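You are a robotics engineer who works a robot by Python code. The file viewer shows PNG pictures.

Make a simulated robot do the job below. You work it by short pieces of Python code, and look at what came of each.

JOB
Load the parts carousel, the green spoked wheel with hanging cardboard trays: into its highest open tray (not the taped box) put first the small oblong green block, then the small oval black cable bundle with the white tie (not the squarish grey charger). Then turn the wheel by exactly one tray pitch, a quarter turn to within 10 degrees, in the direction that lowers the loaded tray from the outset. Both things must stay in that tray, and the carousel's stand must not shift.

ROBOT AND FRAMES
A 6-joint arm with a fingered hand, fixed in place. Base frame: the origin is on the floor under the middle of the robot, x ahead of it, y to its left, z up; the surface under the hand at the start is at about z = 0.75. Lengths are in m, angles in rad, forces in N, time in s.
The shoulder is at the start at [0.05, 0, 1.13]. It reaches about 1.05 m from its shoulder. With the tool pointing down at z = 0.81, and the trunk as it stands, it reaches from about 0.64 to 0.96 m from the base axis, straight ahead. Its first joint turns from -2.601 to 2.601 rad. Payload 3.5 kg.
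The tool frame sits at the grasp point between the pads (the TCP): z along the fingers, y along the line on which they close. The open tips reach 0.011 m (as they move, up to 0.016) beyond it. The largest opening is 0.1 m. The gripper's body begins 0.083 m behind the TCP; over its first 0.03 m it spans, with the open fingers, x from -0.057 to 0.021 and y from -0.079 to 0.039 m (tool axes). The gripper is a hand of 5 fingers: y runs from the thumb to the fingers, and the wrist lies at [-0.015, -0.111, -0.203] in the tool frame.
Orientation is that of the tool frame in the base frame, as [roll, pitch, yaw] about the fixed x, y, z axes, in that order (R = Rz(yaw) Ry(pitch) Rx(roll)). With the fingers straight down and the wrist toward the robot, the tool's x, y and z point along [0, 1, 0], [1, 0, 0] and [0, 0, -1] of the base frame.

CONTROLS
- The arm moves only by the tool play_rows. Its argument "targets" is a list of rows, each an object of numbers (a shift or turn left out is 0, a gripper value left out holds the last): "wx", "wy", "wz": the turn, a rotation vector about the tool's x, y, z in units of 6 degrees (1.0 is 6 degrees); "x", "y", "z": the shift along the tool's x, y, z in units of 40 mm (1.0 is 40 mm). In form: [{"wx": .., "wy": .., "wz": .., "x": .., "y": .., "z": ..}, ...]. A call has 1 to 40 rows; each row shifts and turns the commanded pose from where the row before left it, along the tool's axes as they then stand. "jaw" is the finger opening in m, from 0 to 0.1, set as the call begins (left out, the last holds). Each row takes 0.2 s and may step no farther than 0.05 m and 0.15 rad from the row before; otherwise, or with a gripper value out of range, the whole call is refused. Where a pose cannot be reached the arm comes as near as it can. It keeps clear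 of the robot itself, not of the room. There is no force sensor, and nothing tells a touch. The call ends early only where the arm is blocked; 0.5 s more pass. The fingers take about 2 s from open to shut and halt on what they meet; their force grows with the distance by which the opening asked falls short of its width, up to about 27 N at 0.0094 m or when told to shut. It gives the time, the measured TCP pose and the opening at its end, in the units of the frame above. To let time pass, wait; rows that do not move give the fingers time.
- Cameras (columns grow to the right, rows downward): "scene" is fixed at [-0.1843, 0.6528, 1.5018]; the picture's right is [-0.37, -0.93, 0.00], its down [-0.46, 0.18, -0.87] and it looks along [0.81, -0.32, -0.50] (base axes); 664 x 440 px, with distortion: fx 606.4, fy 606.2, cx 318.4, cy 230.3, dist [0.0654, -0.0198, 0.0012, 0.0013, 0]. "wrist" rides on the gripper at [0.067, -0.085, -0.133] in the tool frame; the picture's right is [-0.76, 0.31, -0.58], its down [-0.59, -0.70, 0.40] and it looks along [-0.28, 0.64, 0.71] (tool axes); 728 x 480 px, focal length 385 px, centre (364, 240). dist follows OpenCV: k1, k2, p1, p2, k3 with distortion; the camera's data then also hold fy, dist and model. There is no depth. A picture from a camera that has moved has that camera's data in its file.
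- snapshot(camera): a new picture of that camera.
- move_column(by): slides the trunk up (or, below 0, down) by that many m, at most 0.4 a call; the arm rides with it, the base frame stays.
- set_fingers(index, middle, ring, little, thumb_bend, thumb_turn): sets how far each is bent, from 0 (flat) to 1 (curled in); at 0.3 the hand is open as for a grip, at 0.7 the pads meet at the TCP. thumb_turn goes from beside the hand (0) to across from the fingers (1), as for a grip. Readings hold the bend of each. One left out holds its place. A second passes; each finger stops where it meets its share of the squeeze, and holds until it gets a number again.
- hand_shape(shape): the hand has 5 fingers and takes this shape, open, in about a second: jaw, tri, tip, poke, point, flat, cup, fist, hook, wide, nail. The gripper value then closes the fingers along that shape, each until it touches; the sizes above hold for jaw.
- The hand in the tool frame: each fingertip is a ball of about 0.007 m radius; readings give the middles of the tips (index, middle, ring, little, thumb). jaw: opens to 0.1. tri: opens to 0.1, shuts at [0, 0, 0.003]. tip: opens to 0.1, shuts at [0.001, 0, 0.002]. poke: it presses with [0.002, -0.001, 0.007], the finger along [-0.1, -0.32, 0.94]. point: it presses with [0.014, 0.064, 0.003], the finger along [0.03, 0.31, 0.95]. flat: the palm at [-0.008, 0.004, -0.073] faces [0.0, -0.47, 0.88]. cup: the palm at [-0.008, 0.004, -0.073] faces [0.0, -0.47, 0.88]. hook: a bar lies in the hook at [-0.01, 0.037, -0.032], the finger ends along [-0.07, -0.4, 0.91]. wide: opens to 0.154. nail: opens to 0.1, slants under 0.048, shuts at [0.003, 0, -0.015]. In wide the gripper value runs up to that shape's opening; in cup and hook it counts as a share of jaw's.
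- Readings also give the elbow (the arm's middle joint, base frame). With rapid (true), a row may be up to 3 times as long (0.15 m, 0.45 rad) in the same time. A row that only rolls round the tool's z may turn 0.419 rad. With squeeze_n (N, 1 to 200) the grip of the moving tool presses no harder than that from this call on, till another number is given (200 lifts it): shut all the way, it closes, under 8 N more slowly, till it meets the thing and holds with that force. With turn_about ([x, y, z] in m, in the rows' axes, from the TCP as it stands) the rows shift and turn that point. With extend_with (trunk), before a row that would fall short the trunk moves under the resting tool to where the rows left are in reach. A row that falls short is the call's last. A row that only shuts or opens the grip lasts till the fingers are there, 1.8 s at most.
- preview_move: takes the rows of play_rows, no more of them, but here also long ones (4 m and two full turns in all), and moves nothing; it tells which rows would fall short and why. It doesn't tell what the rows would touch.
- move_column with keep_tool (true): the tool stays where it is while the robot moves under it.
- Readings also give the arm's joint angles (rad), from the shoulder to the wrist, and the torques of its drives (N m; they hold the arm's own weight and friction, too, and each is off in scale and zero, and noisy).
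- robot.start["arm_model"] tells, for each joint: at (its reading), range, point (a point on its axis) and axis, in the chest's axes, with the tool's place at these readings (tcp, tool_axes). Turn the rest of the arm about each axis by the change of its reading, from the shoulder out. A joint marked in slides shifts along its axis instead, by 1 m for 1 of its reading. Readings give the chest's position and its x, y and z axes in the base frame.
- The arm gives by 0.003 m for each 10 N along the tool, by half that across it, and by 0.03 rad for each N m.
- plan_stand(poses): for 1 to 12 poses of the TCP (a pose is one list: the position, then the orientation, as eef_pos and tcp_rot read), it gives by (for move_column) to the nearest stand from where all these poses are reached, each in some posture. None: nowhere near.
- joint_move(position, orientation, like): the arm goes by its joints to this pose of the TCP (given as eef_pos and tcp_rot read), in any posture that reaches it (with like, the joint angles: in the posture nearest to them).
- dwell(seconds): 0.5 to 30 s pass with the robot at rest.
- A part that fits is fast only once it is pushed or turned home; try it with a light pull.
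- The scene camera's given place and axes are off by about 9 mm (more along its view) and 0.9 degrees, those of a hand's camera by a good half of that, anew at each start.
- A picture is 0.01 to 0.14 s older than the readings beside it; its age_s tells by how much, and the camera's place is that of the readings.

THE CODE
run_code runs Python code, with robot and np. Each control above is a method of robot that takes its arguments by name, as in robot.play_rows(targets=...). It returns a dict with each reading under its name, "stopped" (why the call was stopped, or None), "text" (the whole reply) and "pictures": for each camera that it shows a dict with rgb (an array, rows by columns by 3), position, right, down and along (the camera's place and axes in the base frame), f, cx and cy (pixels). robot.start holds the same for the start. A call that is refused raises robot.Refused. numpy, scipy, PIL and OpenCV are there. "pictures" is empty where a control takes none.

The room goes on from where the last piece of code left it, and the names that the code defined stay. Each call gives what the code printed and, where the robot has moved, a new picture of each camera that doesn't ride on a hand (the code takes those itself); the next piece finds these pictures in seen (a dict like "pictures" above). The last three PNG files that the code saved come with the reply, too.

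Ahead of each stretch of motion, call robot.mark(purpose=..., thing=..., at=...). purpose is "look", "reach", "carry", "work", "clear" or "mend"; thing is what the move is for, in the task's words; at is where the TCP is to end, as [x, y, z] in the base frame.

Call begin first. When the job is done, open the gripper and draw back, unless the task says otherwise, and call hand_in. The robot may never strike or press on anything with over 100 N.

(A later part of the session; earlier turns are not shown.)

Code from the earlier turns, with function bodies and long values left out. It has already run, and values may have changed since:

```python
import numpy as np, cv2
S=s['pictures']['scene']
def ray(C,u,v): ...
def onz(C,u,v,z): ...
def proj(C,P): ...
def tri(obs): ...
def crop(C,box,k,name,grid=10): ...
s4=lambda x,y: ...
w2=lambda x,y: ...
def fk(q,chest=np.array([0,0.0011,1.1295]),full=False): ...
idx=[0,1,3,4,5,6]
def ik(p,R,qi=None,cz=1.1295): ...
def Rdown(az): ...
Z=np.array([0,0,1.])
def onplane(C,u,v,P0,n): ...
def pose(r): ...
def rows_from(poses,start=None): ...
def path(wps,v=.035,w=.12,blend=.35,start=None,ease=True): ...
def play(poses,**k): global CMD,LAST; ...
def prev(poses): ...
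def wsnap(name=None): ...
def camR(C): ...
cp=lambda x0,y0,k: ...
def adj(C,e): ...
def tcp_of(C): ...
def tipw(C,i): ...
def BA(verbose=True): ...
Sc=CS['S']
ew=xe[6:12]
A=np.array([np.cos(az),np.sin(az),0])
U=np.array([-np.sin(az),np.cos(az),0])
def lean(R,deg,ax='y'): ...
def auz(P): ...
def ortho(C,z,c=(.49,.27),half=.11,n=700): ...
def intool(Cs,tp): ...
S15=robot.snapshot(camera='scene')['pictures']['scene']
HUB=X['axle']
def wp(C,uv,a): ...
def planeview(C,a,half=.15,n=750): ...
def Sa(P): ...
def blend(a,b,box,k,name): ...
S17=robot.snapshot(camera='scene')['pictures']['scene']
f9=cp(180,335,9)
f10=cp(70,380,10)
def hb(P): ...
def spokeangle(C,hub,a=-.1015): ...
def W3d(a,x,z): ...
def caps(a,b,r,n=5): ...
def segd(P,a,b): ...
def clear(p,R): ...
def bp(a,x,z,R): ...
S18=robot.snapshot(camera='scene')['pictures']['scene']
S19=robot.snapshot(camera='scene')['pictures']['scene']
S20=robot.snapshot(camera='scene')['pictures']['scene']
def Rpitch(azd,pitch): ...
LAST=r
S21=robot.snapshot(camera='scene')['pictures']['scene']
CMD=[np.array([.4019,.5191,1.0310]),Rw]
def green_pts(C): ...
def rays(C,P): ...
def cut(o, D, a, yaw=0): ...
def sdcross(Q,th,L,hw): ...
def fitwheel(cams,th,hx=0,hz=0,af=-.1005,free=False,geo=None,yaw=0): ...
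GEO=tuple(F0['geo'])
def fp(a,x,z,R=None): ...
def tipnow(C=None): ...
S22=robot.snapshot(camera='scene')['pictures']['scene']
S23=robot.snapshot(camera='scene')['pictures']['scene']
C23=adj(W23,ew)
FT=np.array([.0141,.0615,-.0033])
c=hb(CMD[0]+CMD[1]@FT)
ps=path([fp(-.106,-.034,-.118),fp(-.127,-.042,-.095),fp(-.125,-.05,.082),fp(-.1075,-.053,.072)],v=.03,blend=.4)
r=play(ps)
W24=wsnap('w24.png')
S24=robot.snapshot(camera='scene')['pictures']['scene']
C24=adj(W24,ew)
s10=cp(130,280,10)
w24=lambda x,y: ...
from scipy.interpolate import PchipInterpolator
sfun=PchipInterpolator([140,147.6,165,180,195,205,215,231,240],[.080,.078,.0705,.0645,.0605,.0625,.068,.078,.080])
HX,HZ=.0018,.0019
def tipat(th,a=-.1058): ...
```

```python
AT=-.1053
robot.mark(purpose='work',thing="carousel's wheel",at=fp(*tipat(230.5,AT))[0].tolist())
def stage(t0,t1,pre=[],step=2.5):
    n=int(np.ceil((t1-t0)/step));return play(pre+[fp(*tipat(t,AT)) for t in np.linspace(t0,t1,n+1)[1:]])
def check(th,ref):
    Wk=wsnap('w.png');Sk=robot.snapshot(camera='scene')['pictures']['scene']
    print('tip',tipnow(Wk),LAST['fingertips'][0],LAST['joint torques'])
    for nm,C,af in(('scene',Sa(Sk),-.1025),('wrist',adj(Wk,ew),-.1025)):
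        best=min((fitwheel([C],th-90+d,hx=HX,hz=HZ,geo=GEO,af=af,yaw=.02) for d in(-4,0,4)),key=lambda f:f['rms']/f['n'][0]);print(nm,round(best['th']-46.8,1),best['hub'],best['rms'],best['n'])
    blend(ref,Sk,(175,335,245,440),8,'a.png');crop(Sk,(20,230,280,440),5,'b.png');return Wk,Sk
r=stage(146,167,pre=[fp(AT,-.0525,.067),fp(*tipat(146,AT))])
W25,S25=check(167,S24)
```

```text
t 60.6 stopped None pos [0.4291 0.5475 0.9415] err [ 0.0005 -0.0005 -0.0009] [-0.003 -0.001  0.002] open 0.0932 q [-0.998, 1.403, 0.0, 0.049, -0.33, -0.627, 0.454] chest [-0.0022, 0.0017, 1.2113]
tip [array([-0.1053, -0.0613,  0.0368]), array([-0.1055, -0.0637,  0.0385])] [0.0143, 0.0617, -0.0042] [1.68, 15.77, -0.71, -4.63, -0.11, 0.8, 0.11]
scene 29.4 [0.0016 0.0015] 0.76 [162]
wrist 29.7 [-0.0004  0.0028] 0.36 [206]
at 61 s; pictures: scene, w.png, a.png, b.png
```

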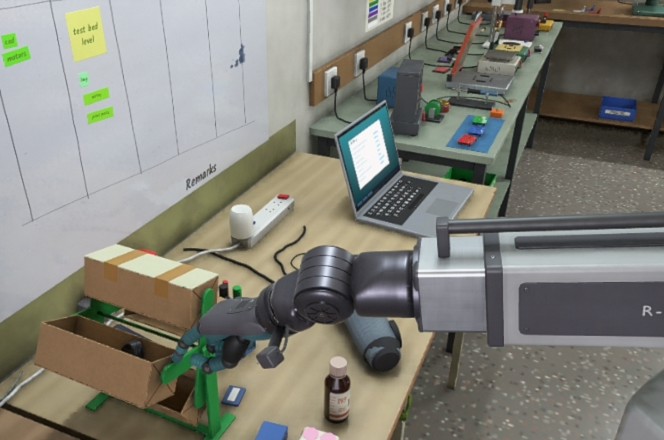

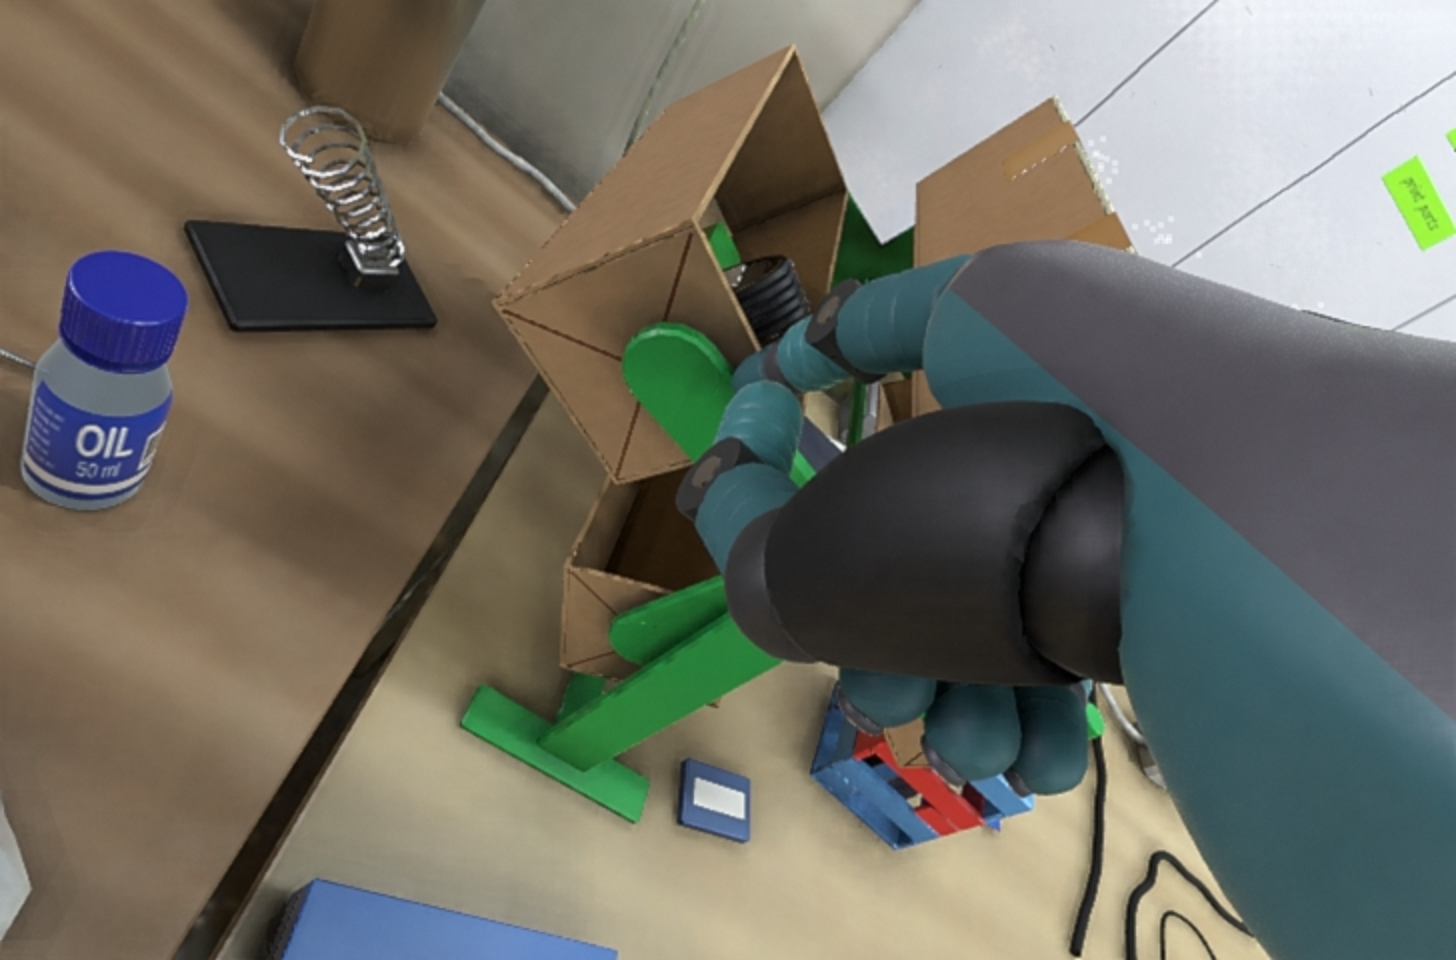

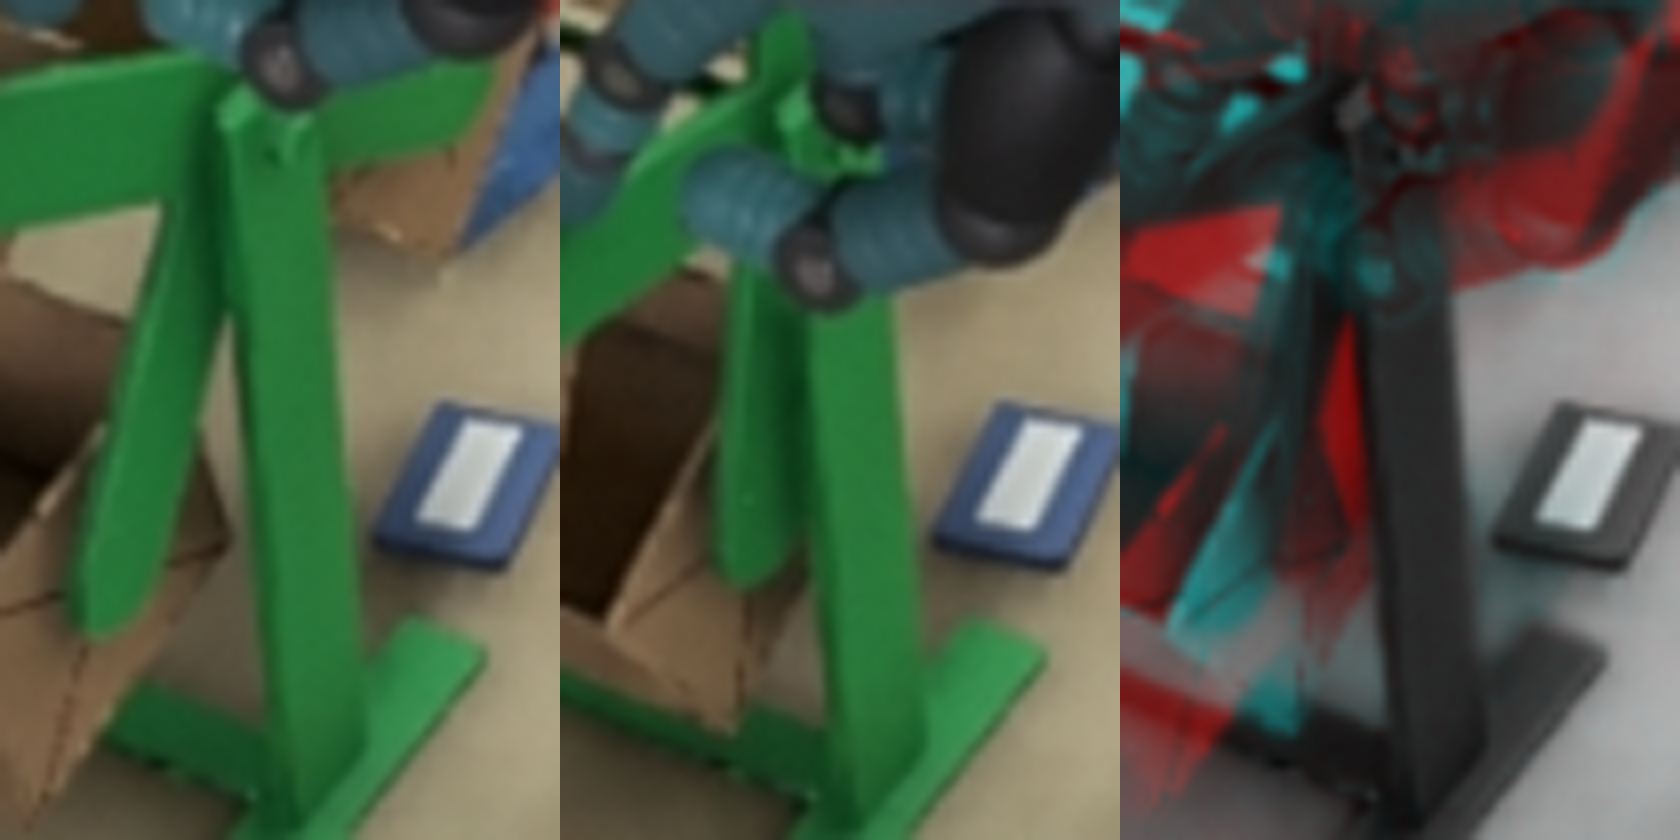

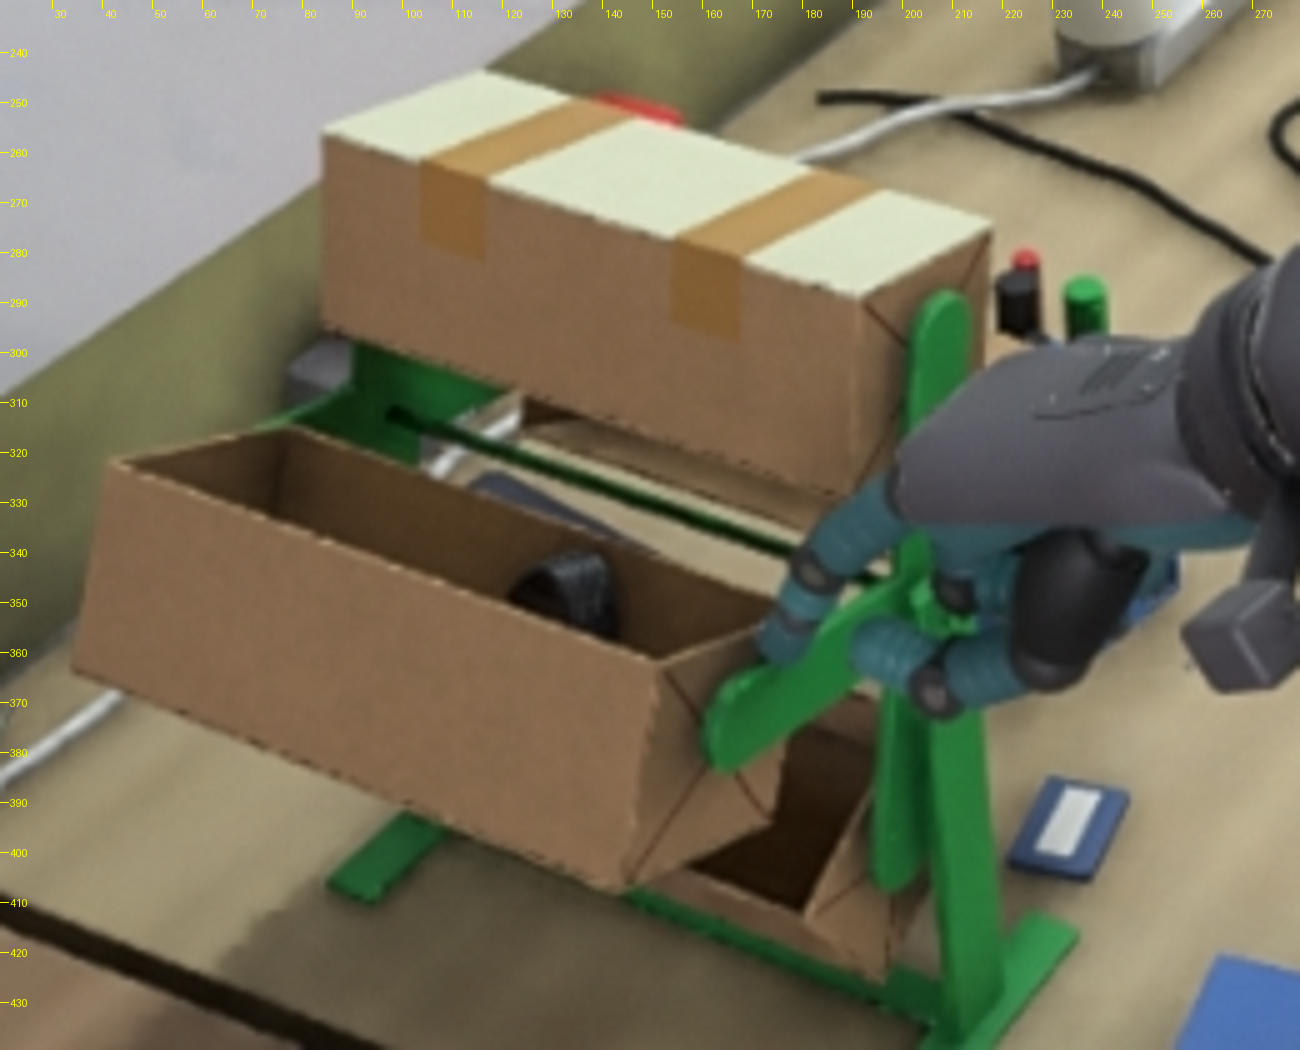

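```python
r=stage(167,205,step=2.8)
W26,S26=check(204,S24)
```

```text
t 63.9 stopped None pos [0.4278 0.5493 0.8985] err [ 0.0003  0.0001 -0.0005] [-0.001 -0.001  0.   ] open 0.0001 q [-1.0, 1.325, 0.0, 0.059, -0.374, -0.555, 0.508] chest [-0.0022, 0.0016, 1.2113]
tip [array([-0.1035, -0.0629, -0.0068]), array([-0.1019, -0.065 , -0.0059])] [0.0139, 0.0631, -0.0033] [1.76, 15.9, -0.64, -6.08, -0.09, 0.78, 0.09]
scene 67.8 [-0.0006  0.0031] 0.74 [199]
wrist 67.5 [-0.0019  0.0015] 0.64 [302]
at 64 s; pictures: scene, w.png, a.png, b.png
```

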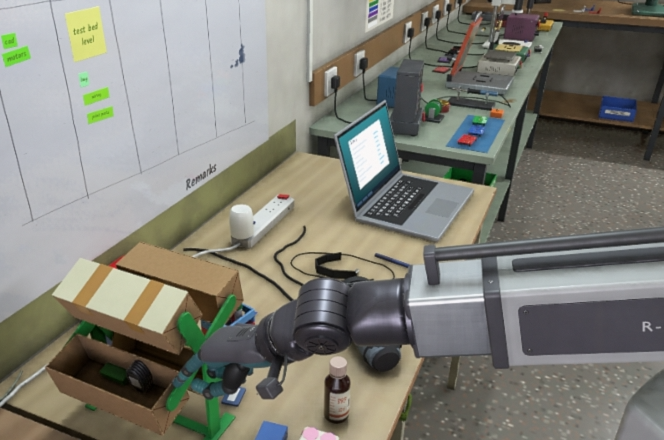

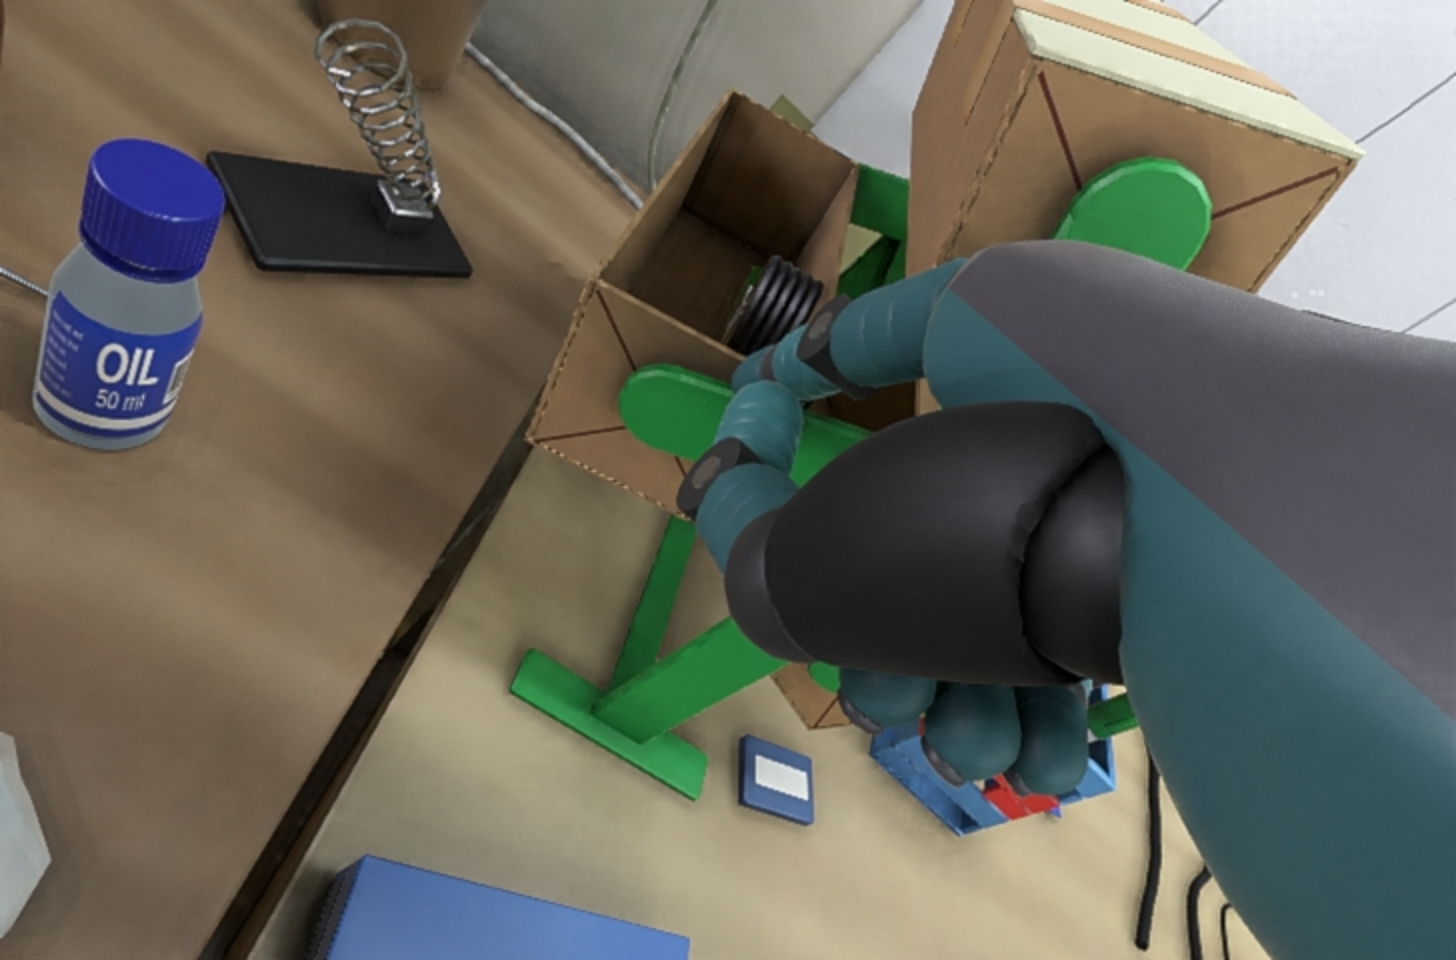

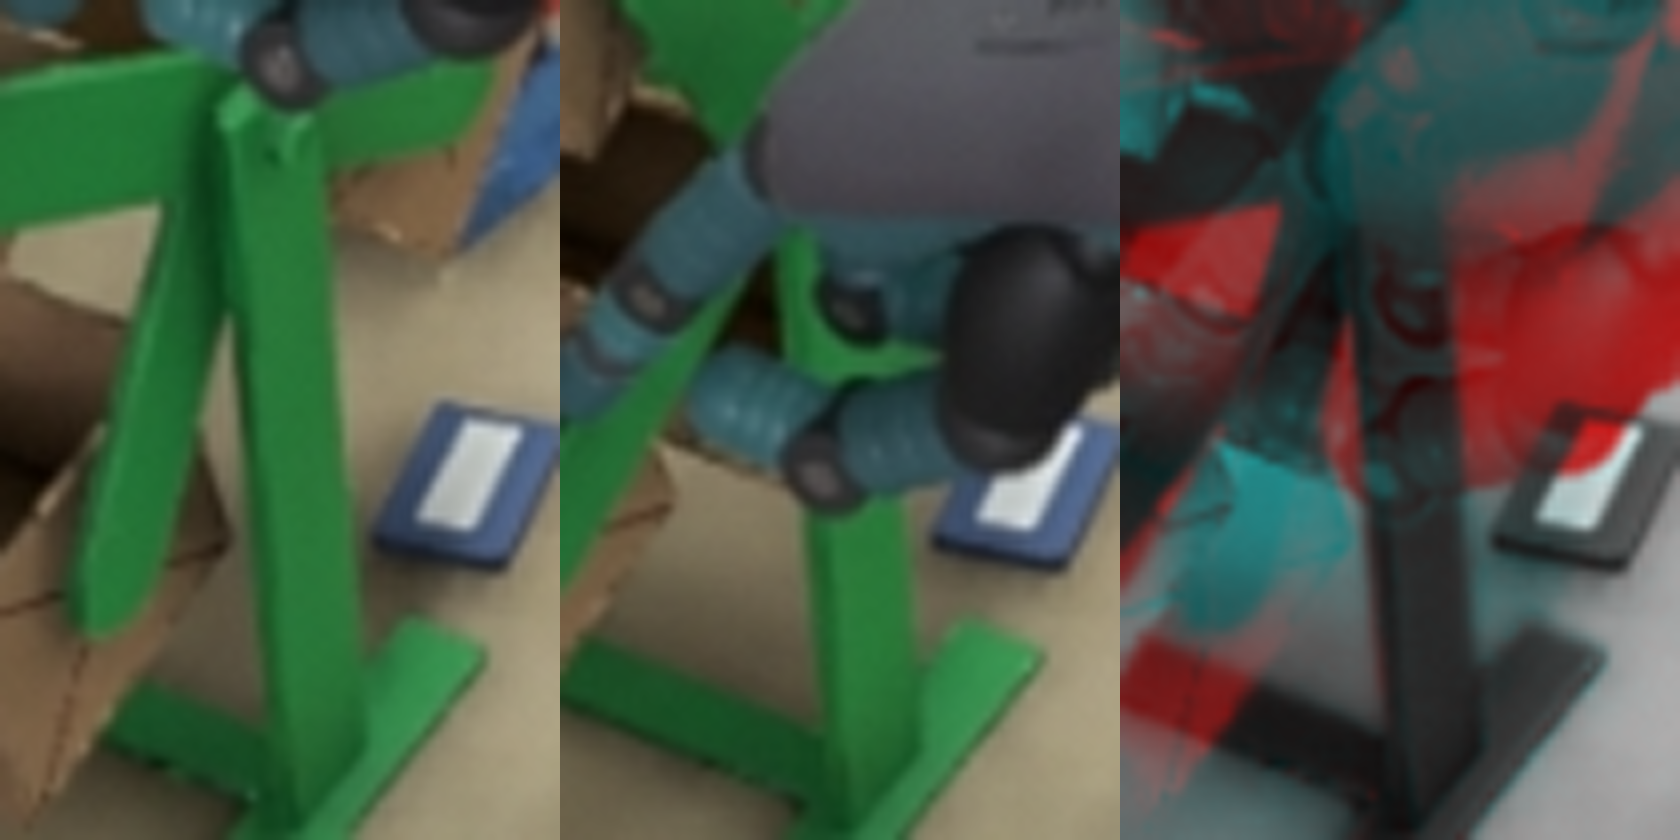

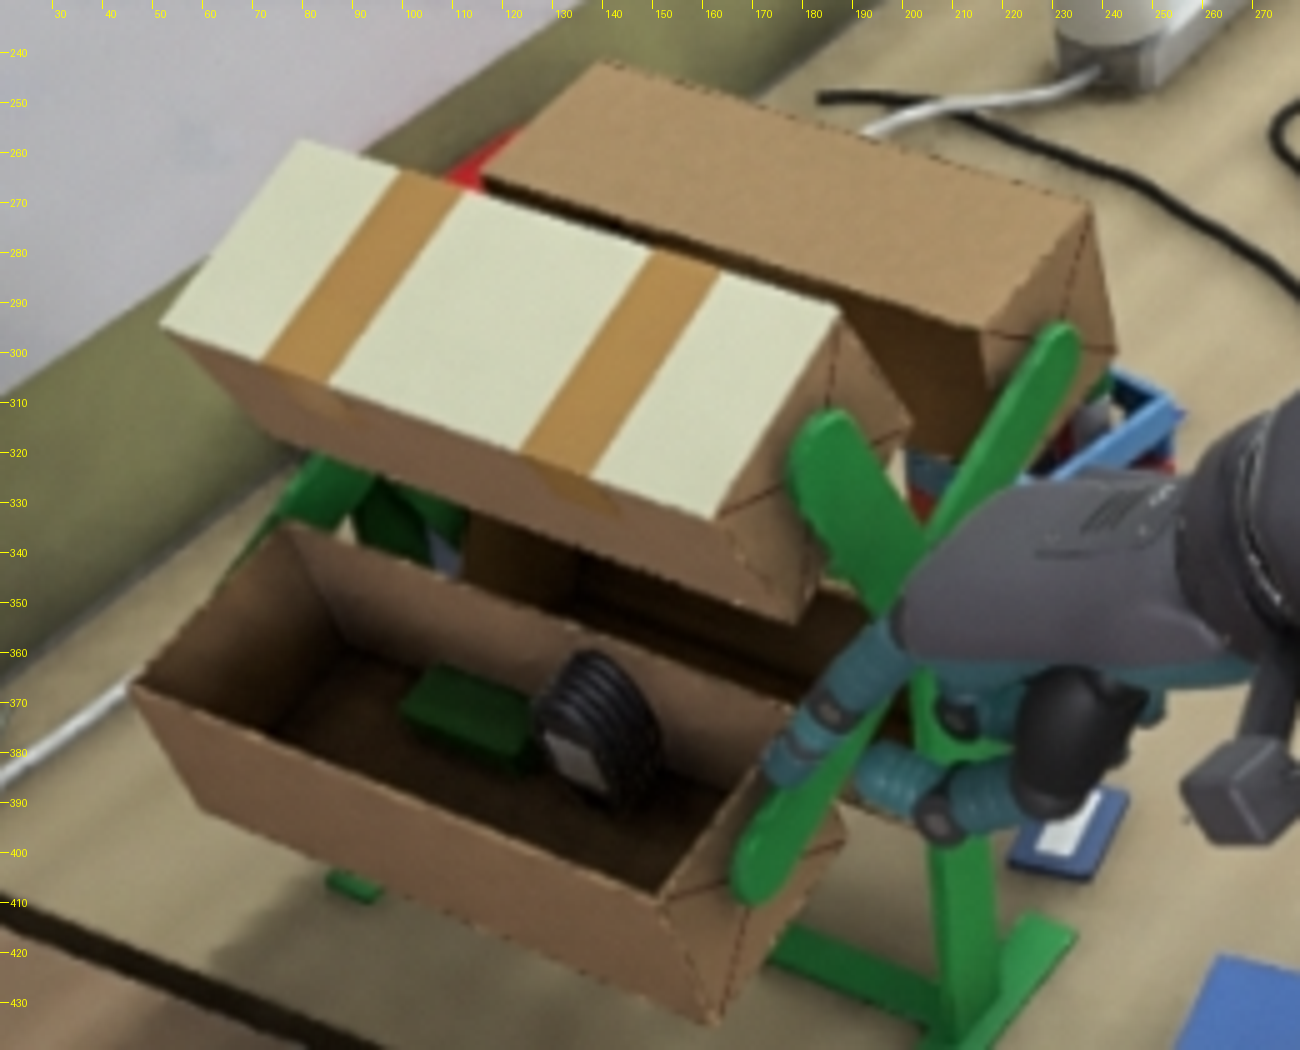

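```python
sfun=PchipInterpolator([195,205,215,231,240],[.0615,.0625,.0650,.0745,.079])
n=11;tt=np.interp(np.arange(1,n+1),[0,8,10,11],[205,226,230,231])
r=play([fp(*tipat(t,-.1053-.0008*min(1,(t-205)/6))) for t in tt])
W27,S27=check(230,S24)
```

```text
t 66.6 stopped None pos [0.4283 0.5463 0.8617] err [-0.0005 -0.0004 -0.0003] [ 0.002 -0.007  0.005] open 0.0001 q [-0.997, 1.257, 0.0, 0.066, -0.414, -0.485, 0.55] chest [-0.0017, 0.0016, 1.2115]
tip [array([-0.1039, -0.0603, -0.0423]), array([-0.1024, -0.0615, -0.04  ])] [0.0135, 0.0646, -0.004] [3.41, 13.84, -0.58, -6.73, -0.26, 0.4, 0.13]
scene 90.1 [-0.0013  0.005 ] 0.71 [192]
wrist 90.0 [0.0015 0.0006] 0.63 [360]
at 67 s; pictures: scene, w.png, a.png, b.png
```

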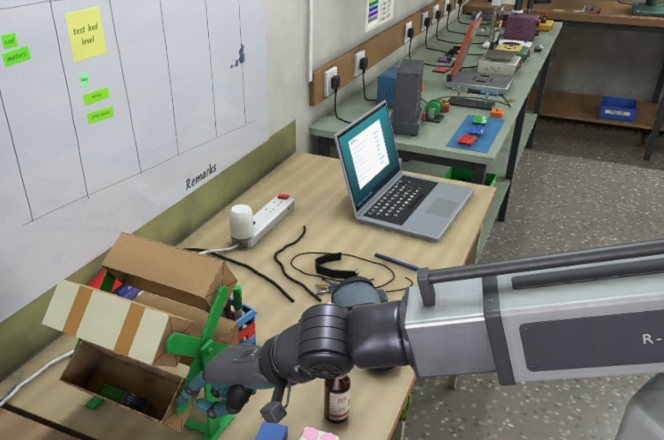

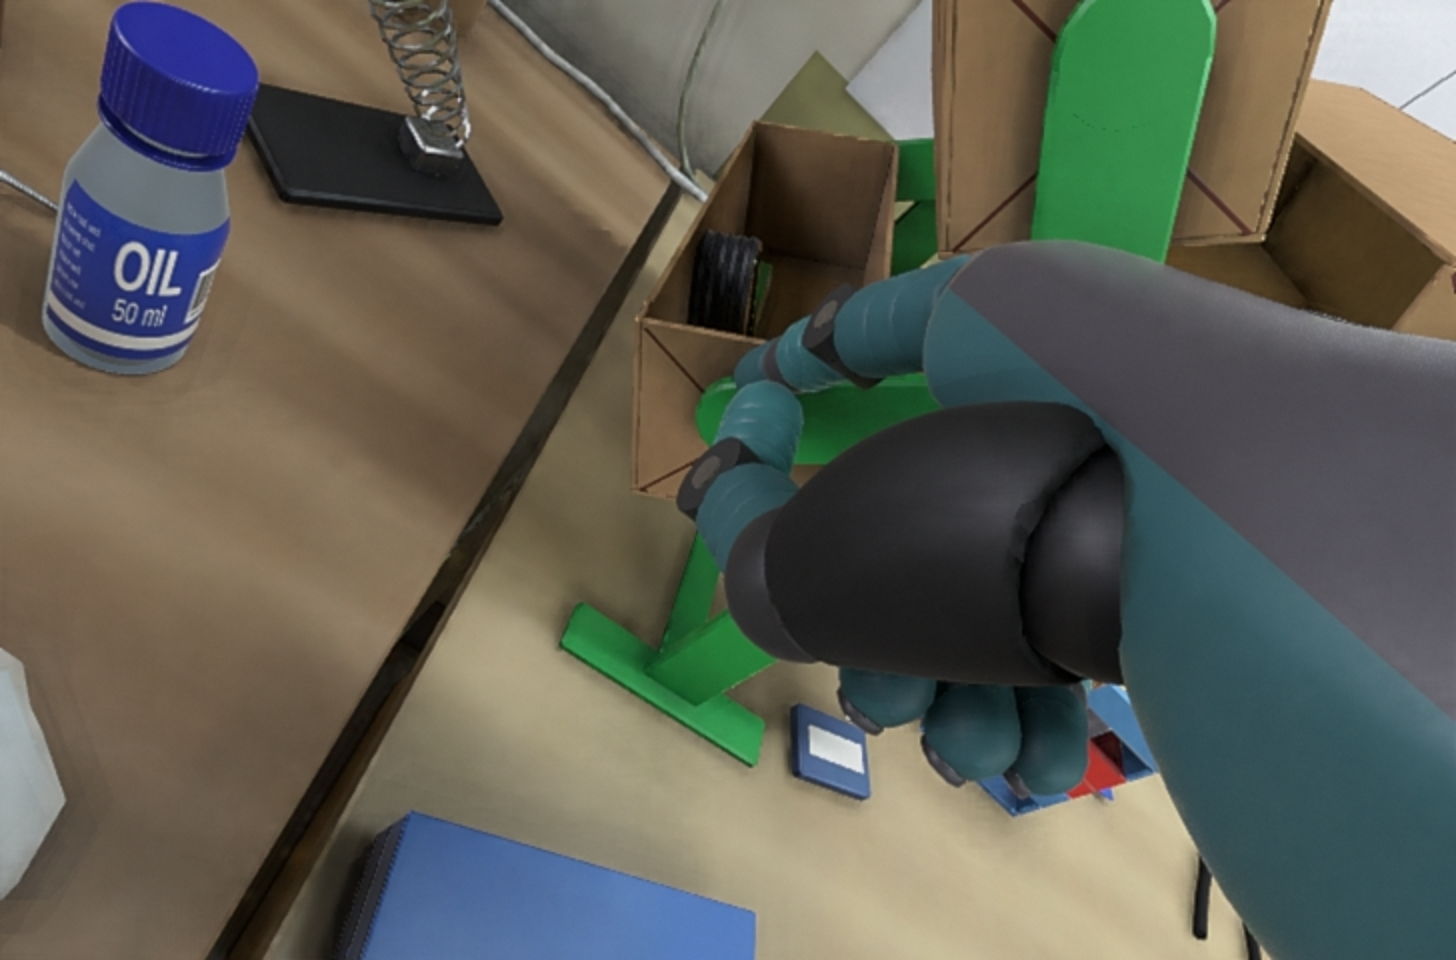

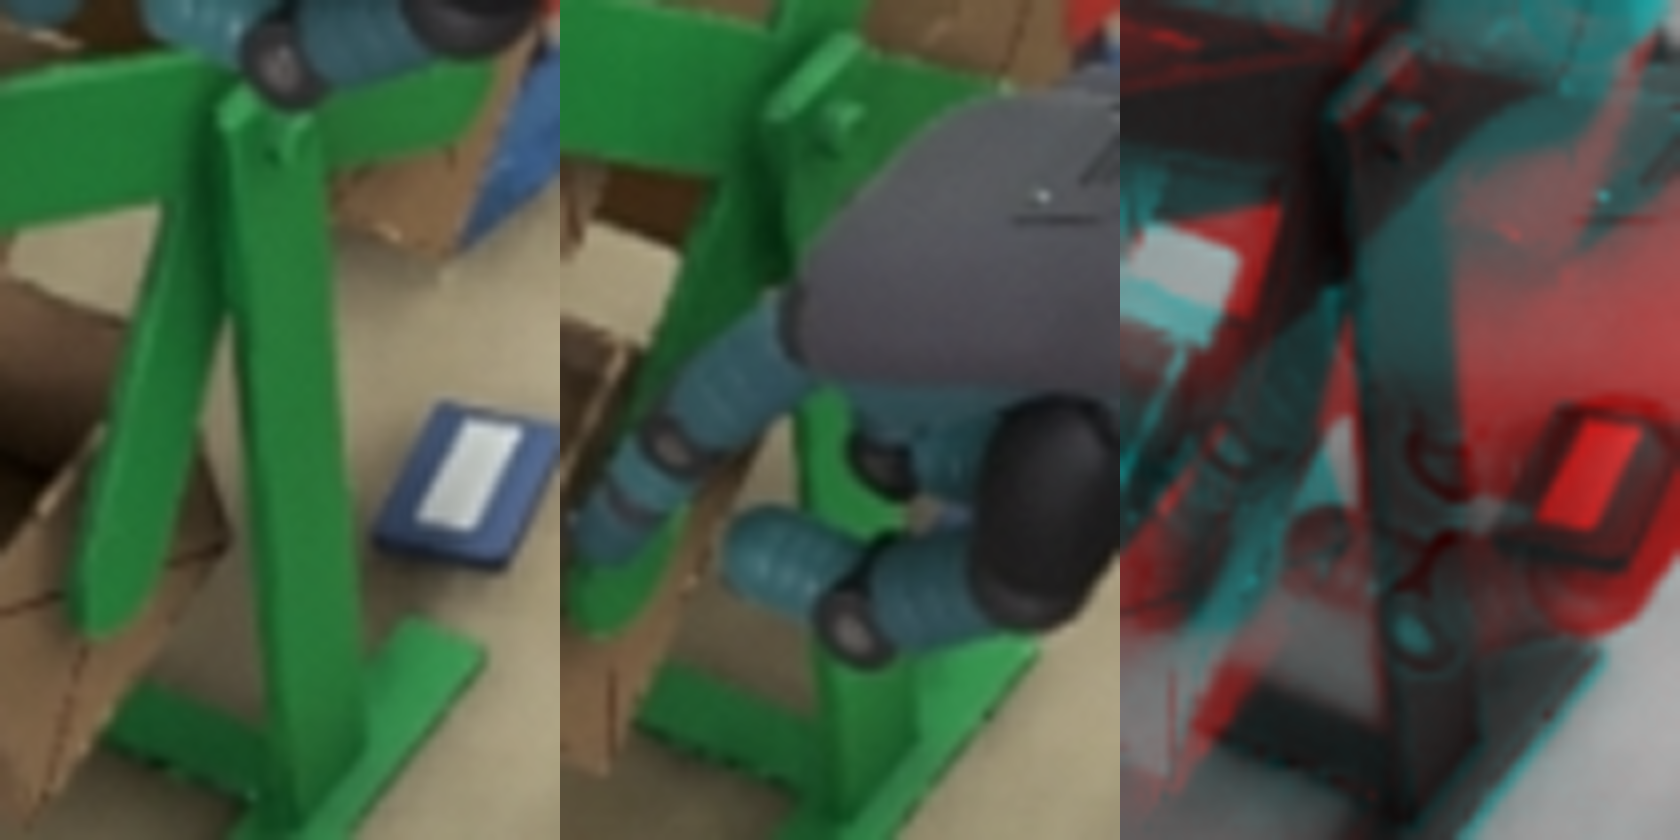

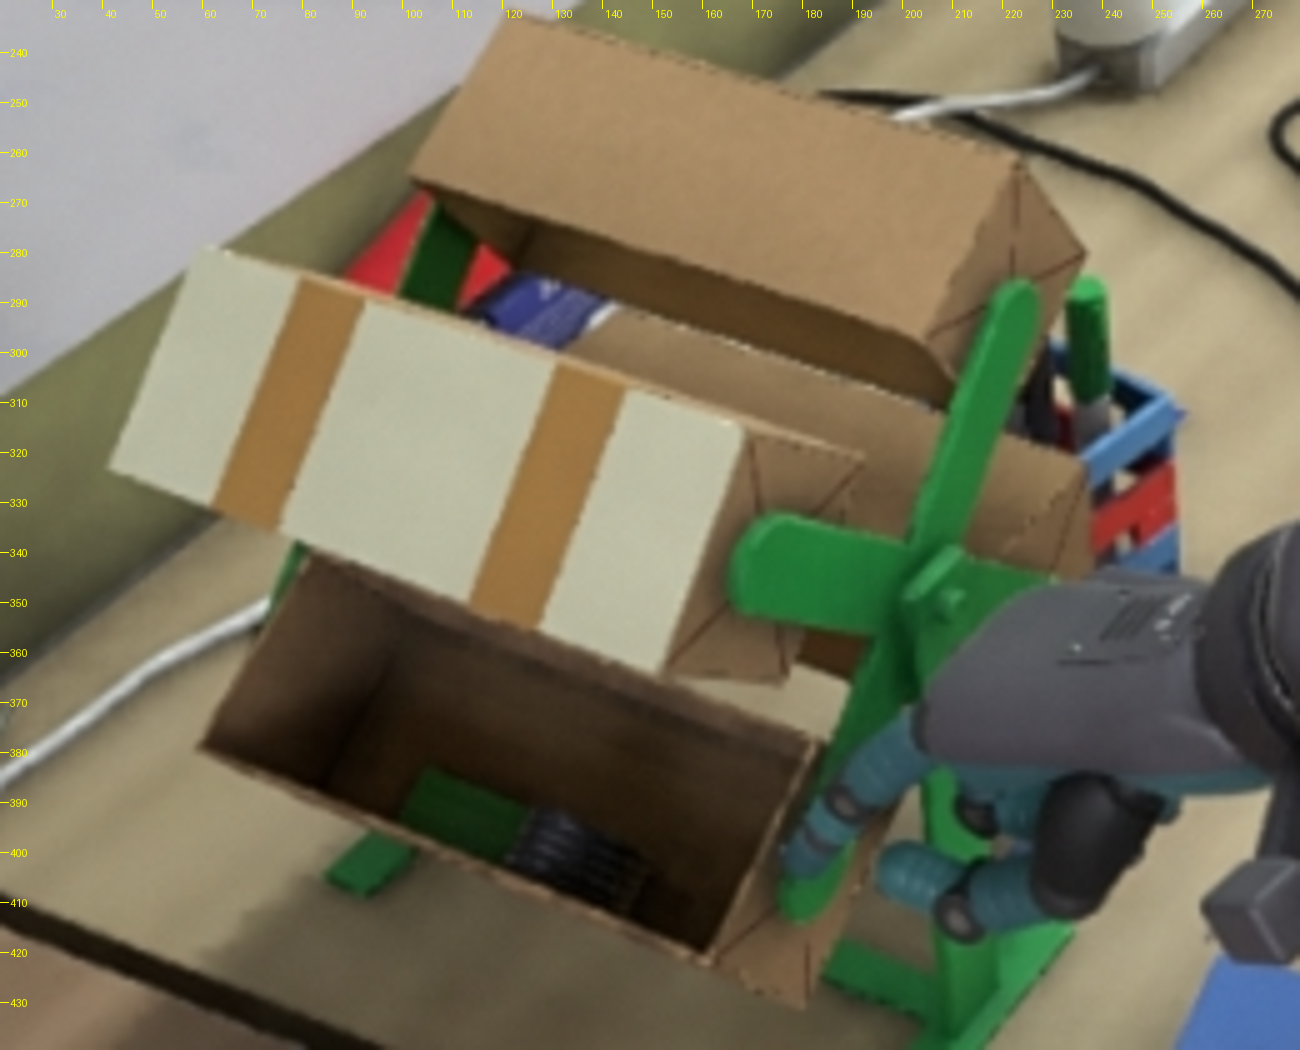

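```python
q=np.array(LAST['joint angles']);ch=np.array(LAST['chest position'])
def tipq(q): p,R=fk(q,ch);return p+R@FT
J=np.stack([(tipq(q+np.eye(7)[i]*1e-5)-tipq(q))/1e-5 for i in idx],0)@np.stack([A,-U,Z],1)
print(J)
d=np.array([3.41-1.76,13.84-15.8,-6.73+7.3,-.26+.08,.40-.77,.13-.09]);sg=np.array([.5,.5,1.,.04,.04,.04])
F=np.linalg.lstsq(J/sg[:,None],d/sg,rcond=None)[0];print('force by finger (along,right,up)',F,J@F,d)
print('torque on wheel',-.0625*F[2]+.043*F[1])
S28=robot.snapshot(camera='scene')['pictures']['scene'];print(fitwheel([Sa(S28)],136.8,hx=0,hz=.004,geo=GEO,af=-.1005,yaw=.02))
blend(S,S28,(160,275,260,440),6,'a.png');crop(W27,(280,0,728,270),3,'b.png')
```

```text
[[ 0.1644  0.7069 -0.001 ]
 [ 0.3228 -0.0856  0.7256]
 [ 0.9187 -0.2471 -0.3082]
 [-0.0317 -0.0889 -0.0231]
 [ 0.1298 -0.1376  0.1859]
 [ 0.0198  0.0178  0.0213]]
force by finger (along,right,up) [ 1.4549  1.8346 -1.7541] [ 1.538  -0.9601  1.4239 -0.1687 -0.3895  0.0241] [ 1.65 -1.96  0.57 -0.18 -0.37  0.04]
torque on wheel 0.18851854583196978
{'th': np.float64(136.88), 'hub': array([0.0011, 0.0024]), 'af': np.float64(-0.1005), 'geo': array([0.0039, 0.0813, 0.0131]), 'rms': np.float64(0.74), 'n': [190]}
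at 67 s; pictures: a.png, b.png
```

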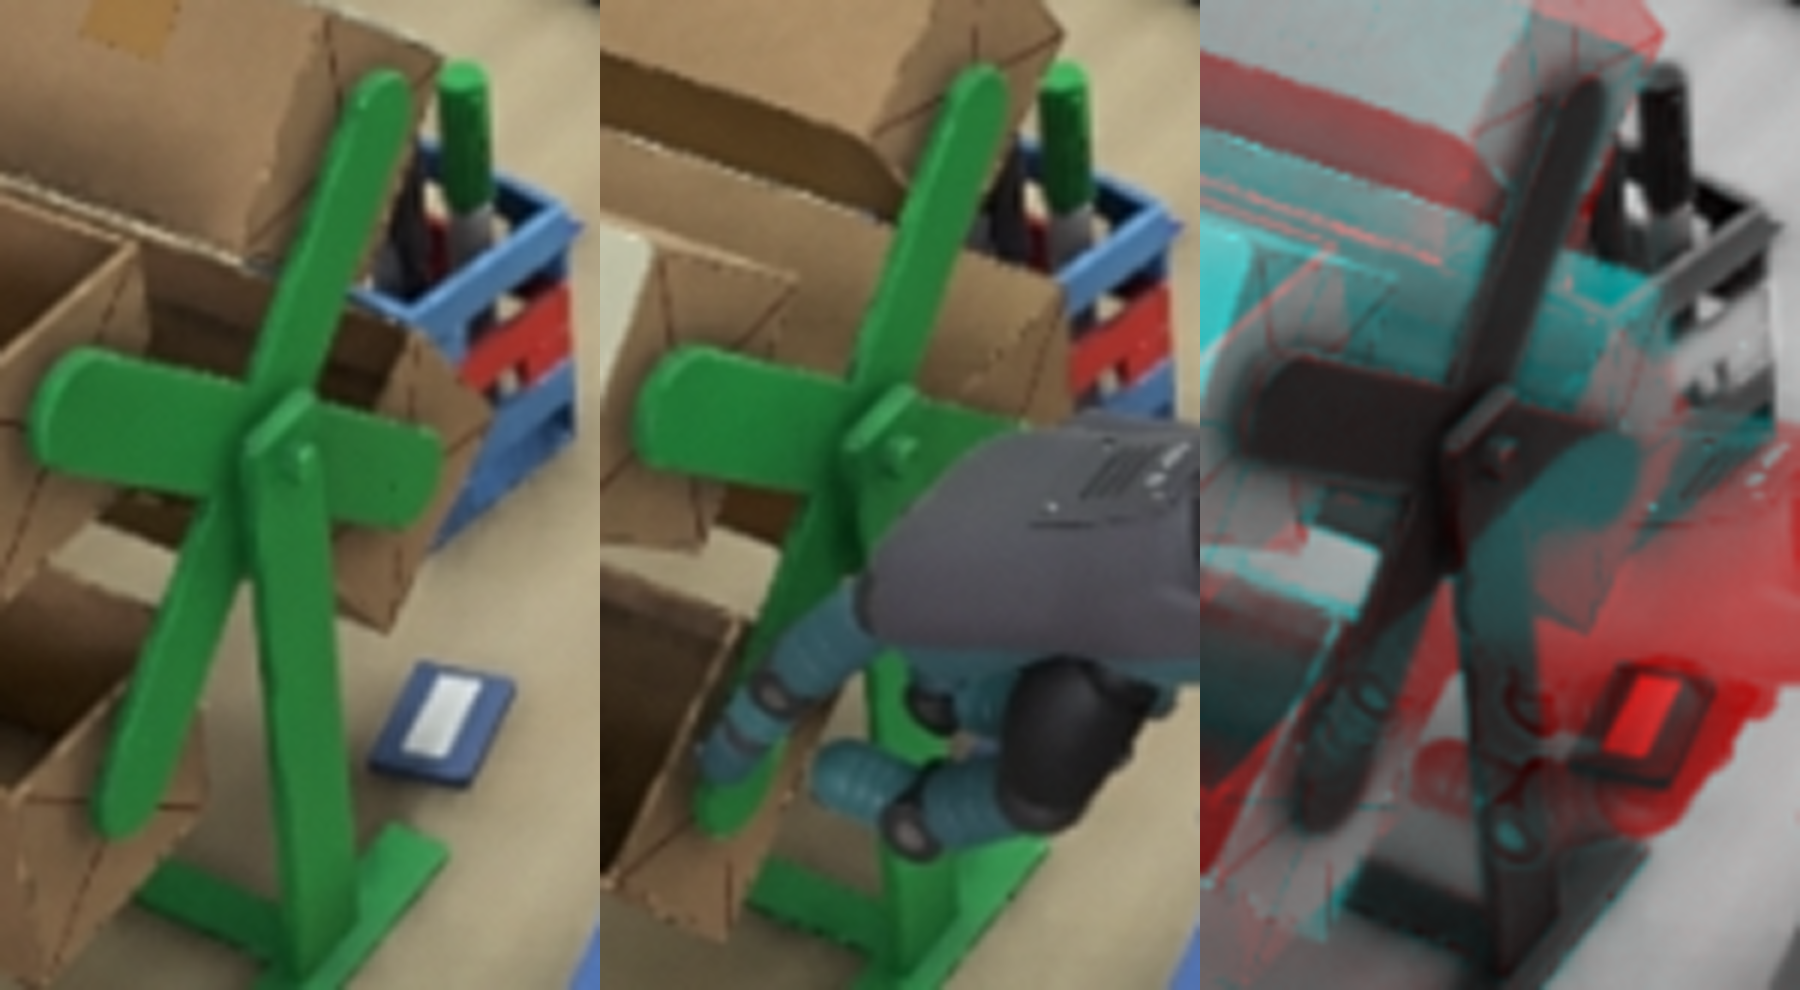

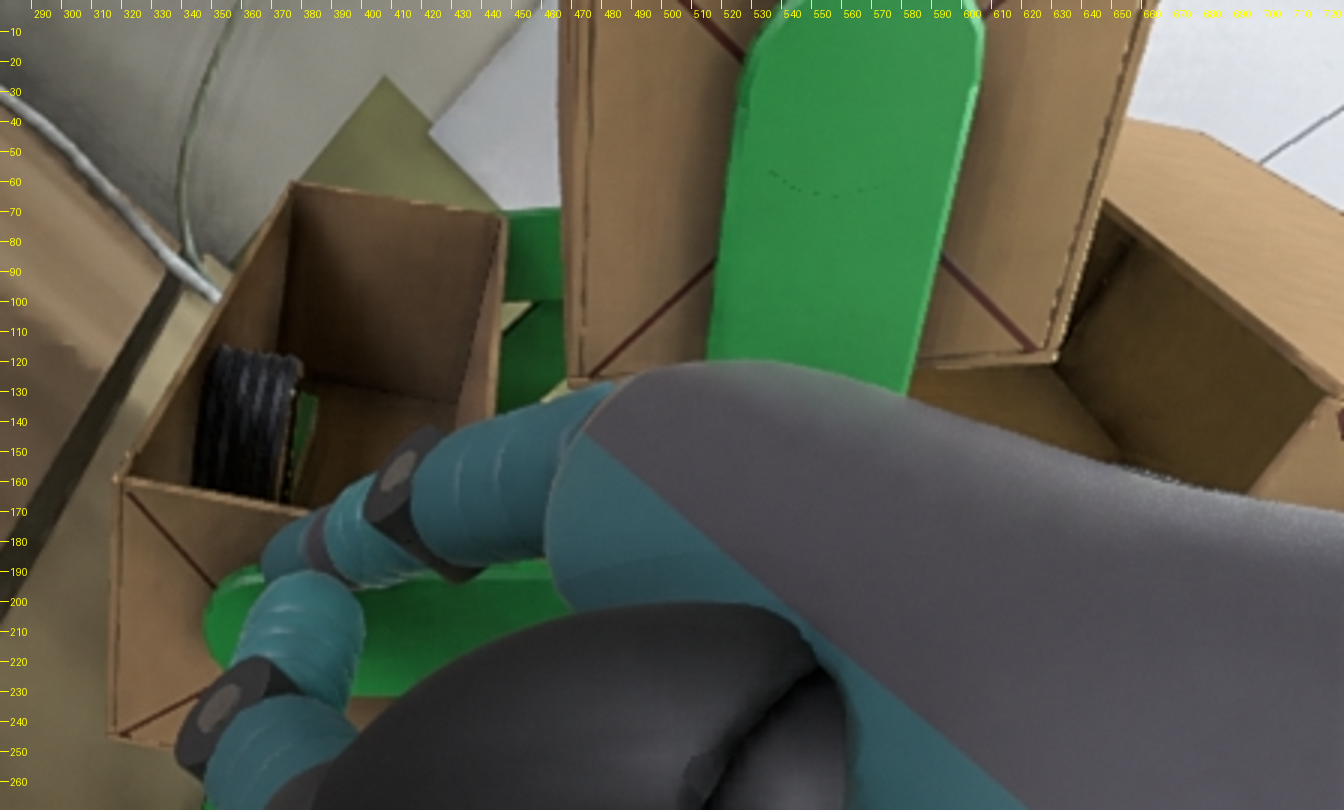

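```python
c=hb(CMD[0]+CMD[1]@FT);print(c)
robot.mark(purpose='clear',thing="carousel's wheel",at=[.53,.36,1.09])
ps=path([fp(c[0]-.003,c[1]-.005,c[2]+.005)],v=.004,ease=False)
ps+=path([fp(-.135,-.062,-.025),fp(-.138,-.04,.03)],v=.025,start=ps[-1]);prev(ps)
r=play(ps)
W29=wsnap('w.png');S29=robot.snapshot(camera='scene')['pictures']['scene']
print(fitwheel([Sa(S29)],136.8,hx=0,hz=.002,geo=GEO,af=-.1005,yaw=.02));print(fitwheel([adj(W29,ew)],136.8,hx=0,hz=.002,geo=GEO,af=-.1005,yaw=.02))
blend(S,S29,(160,335,250,440),6,'a.png');crop(S29,(20,220,280,440),6,'b.png')
```

```text
[-0.1061 -0.0605 -0.0435]
every row is in reach
fingertips at the last pose, as now bent (base frame): [[0.457, 0.562, 0.95], [0.406, 0.486, 0.976], [0.412, 0.473, 0.98], [0.42, 0.465, 0.986], [0.426, 0.541, 0.964]]
t 68.9 stopped None pos [0.4201 0.5118 0.9354] err [ 0.0013  0.0017 -0.0001] [-0.004 -0.001 -0.001] open 0.0001 q [-0.972, 1.379, 0.0, 0.016, -0.311, -0.597, 0.426] chest [-0.0014, 0.0017, 1.2115]
{'th': np.float64(136.95), 'hub': array([0.0011, 0.003 ]), 'af': np.float64(-0.1005), 'geo': array([0.0039, 0.0813, 0.0131]), 'rms': np.float64(0.84), 'n': [270]}
{'th': np.float64(136.76), 'hub': array([0.0011, 0.0016]), 'af': np.float64(-0.1005), 'geo': array([0.0039, 0.0813, 0.0131]), 'rms': np.float64(0.47), 'n': [379]}
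at 69 s; pictures: scene, w.png, a.png, b.png
```

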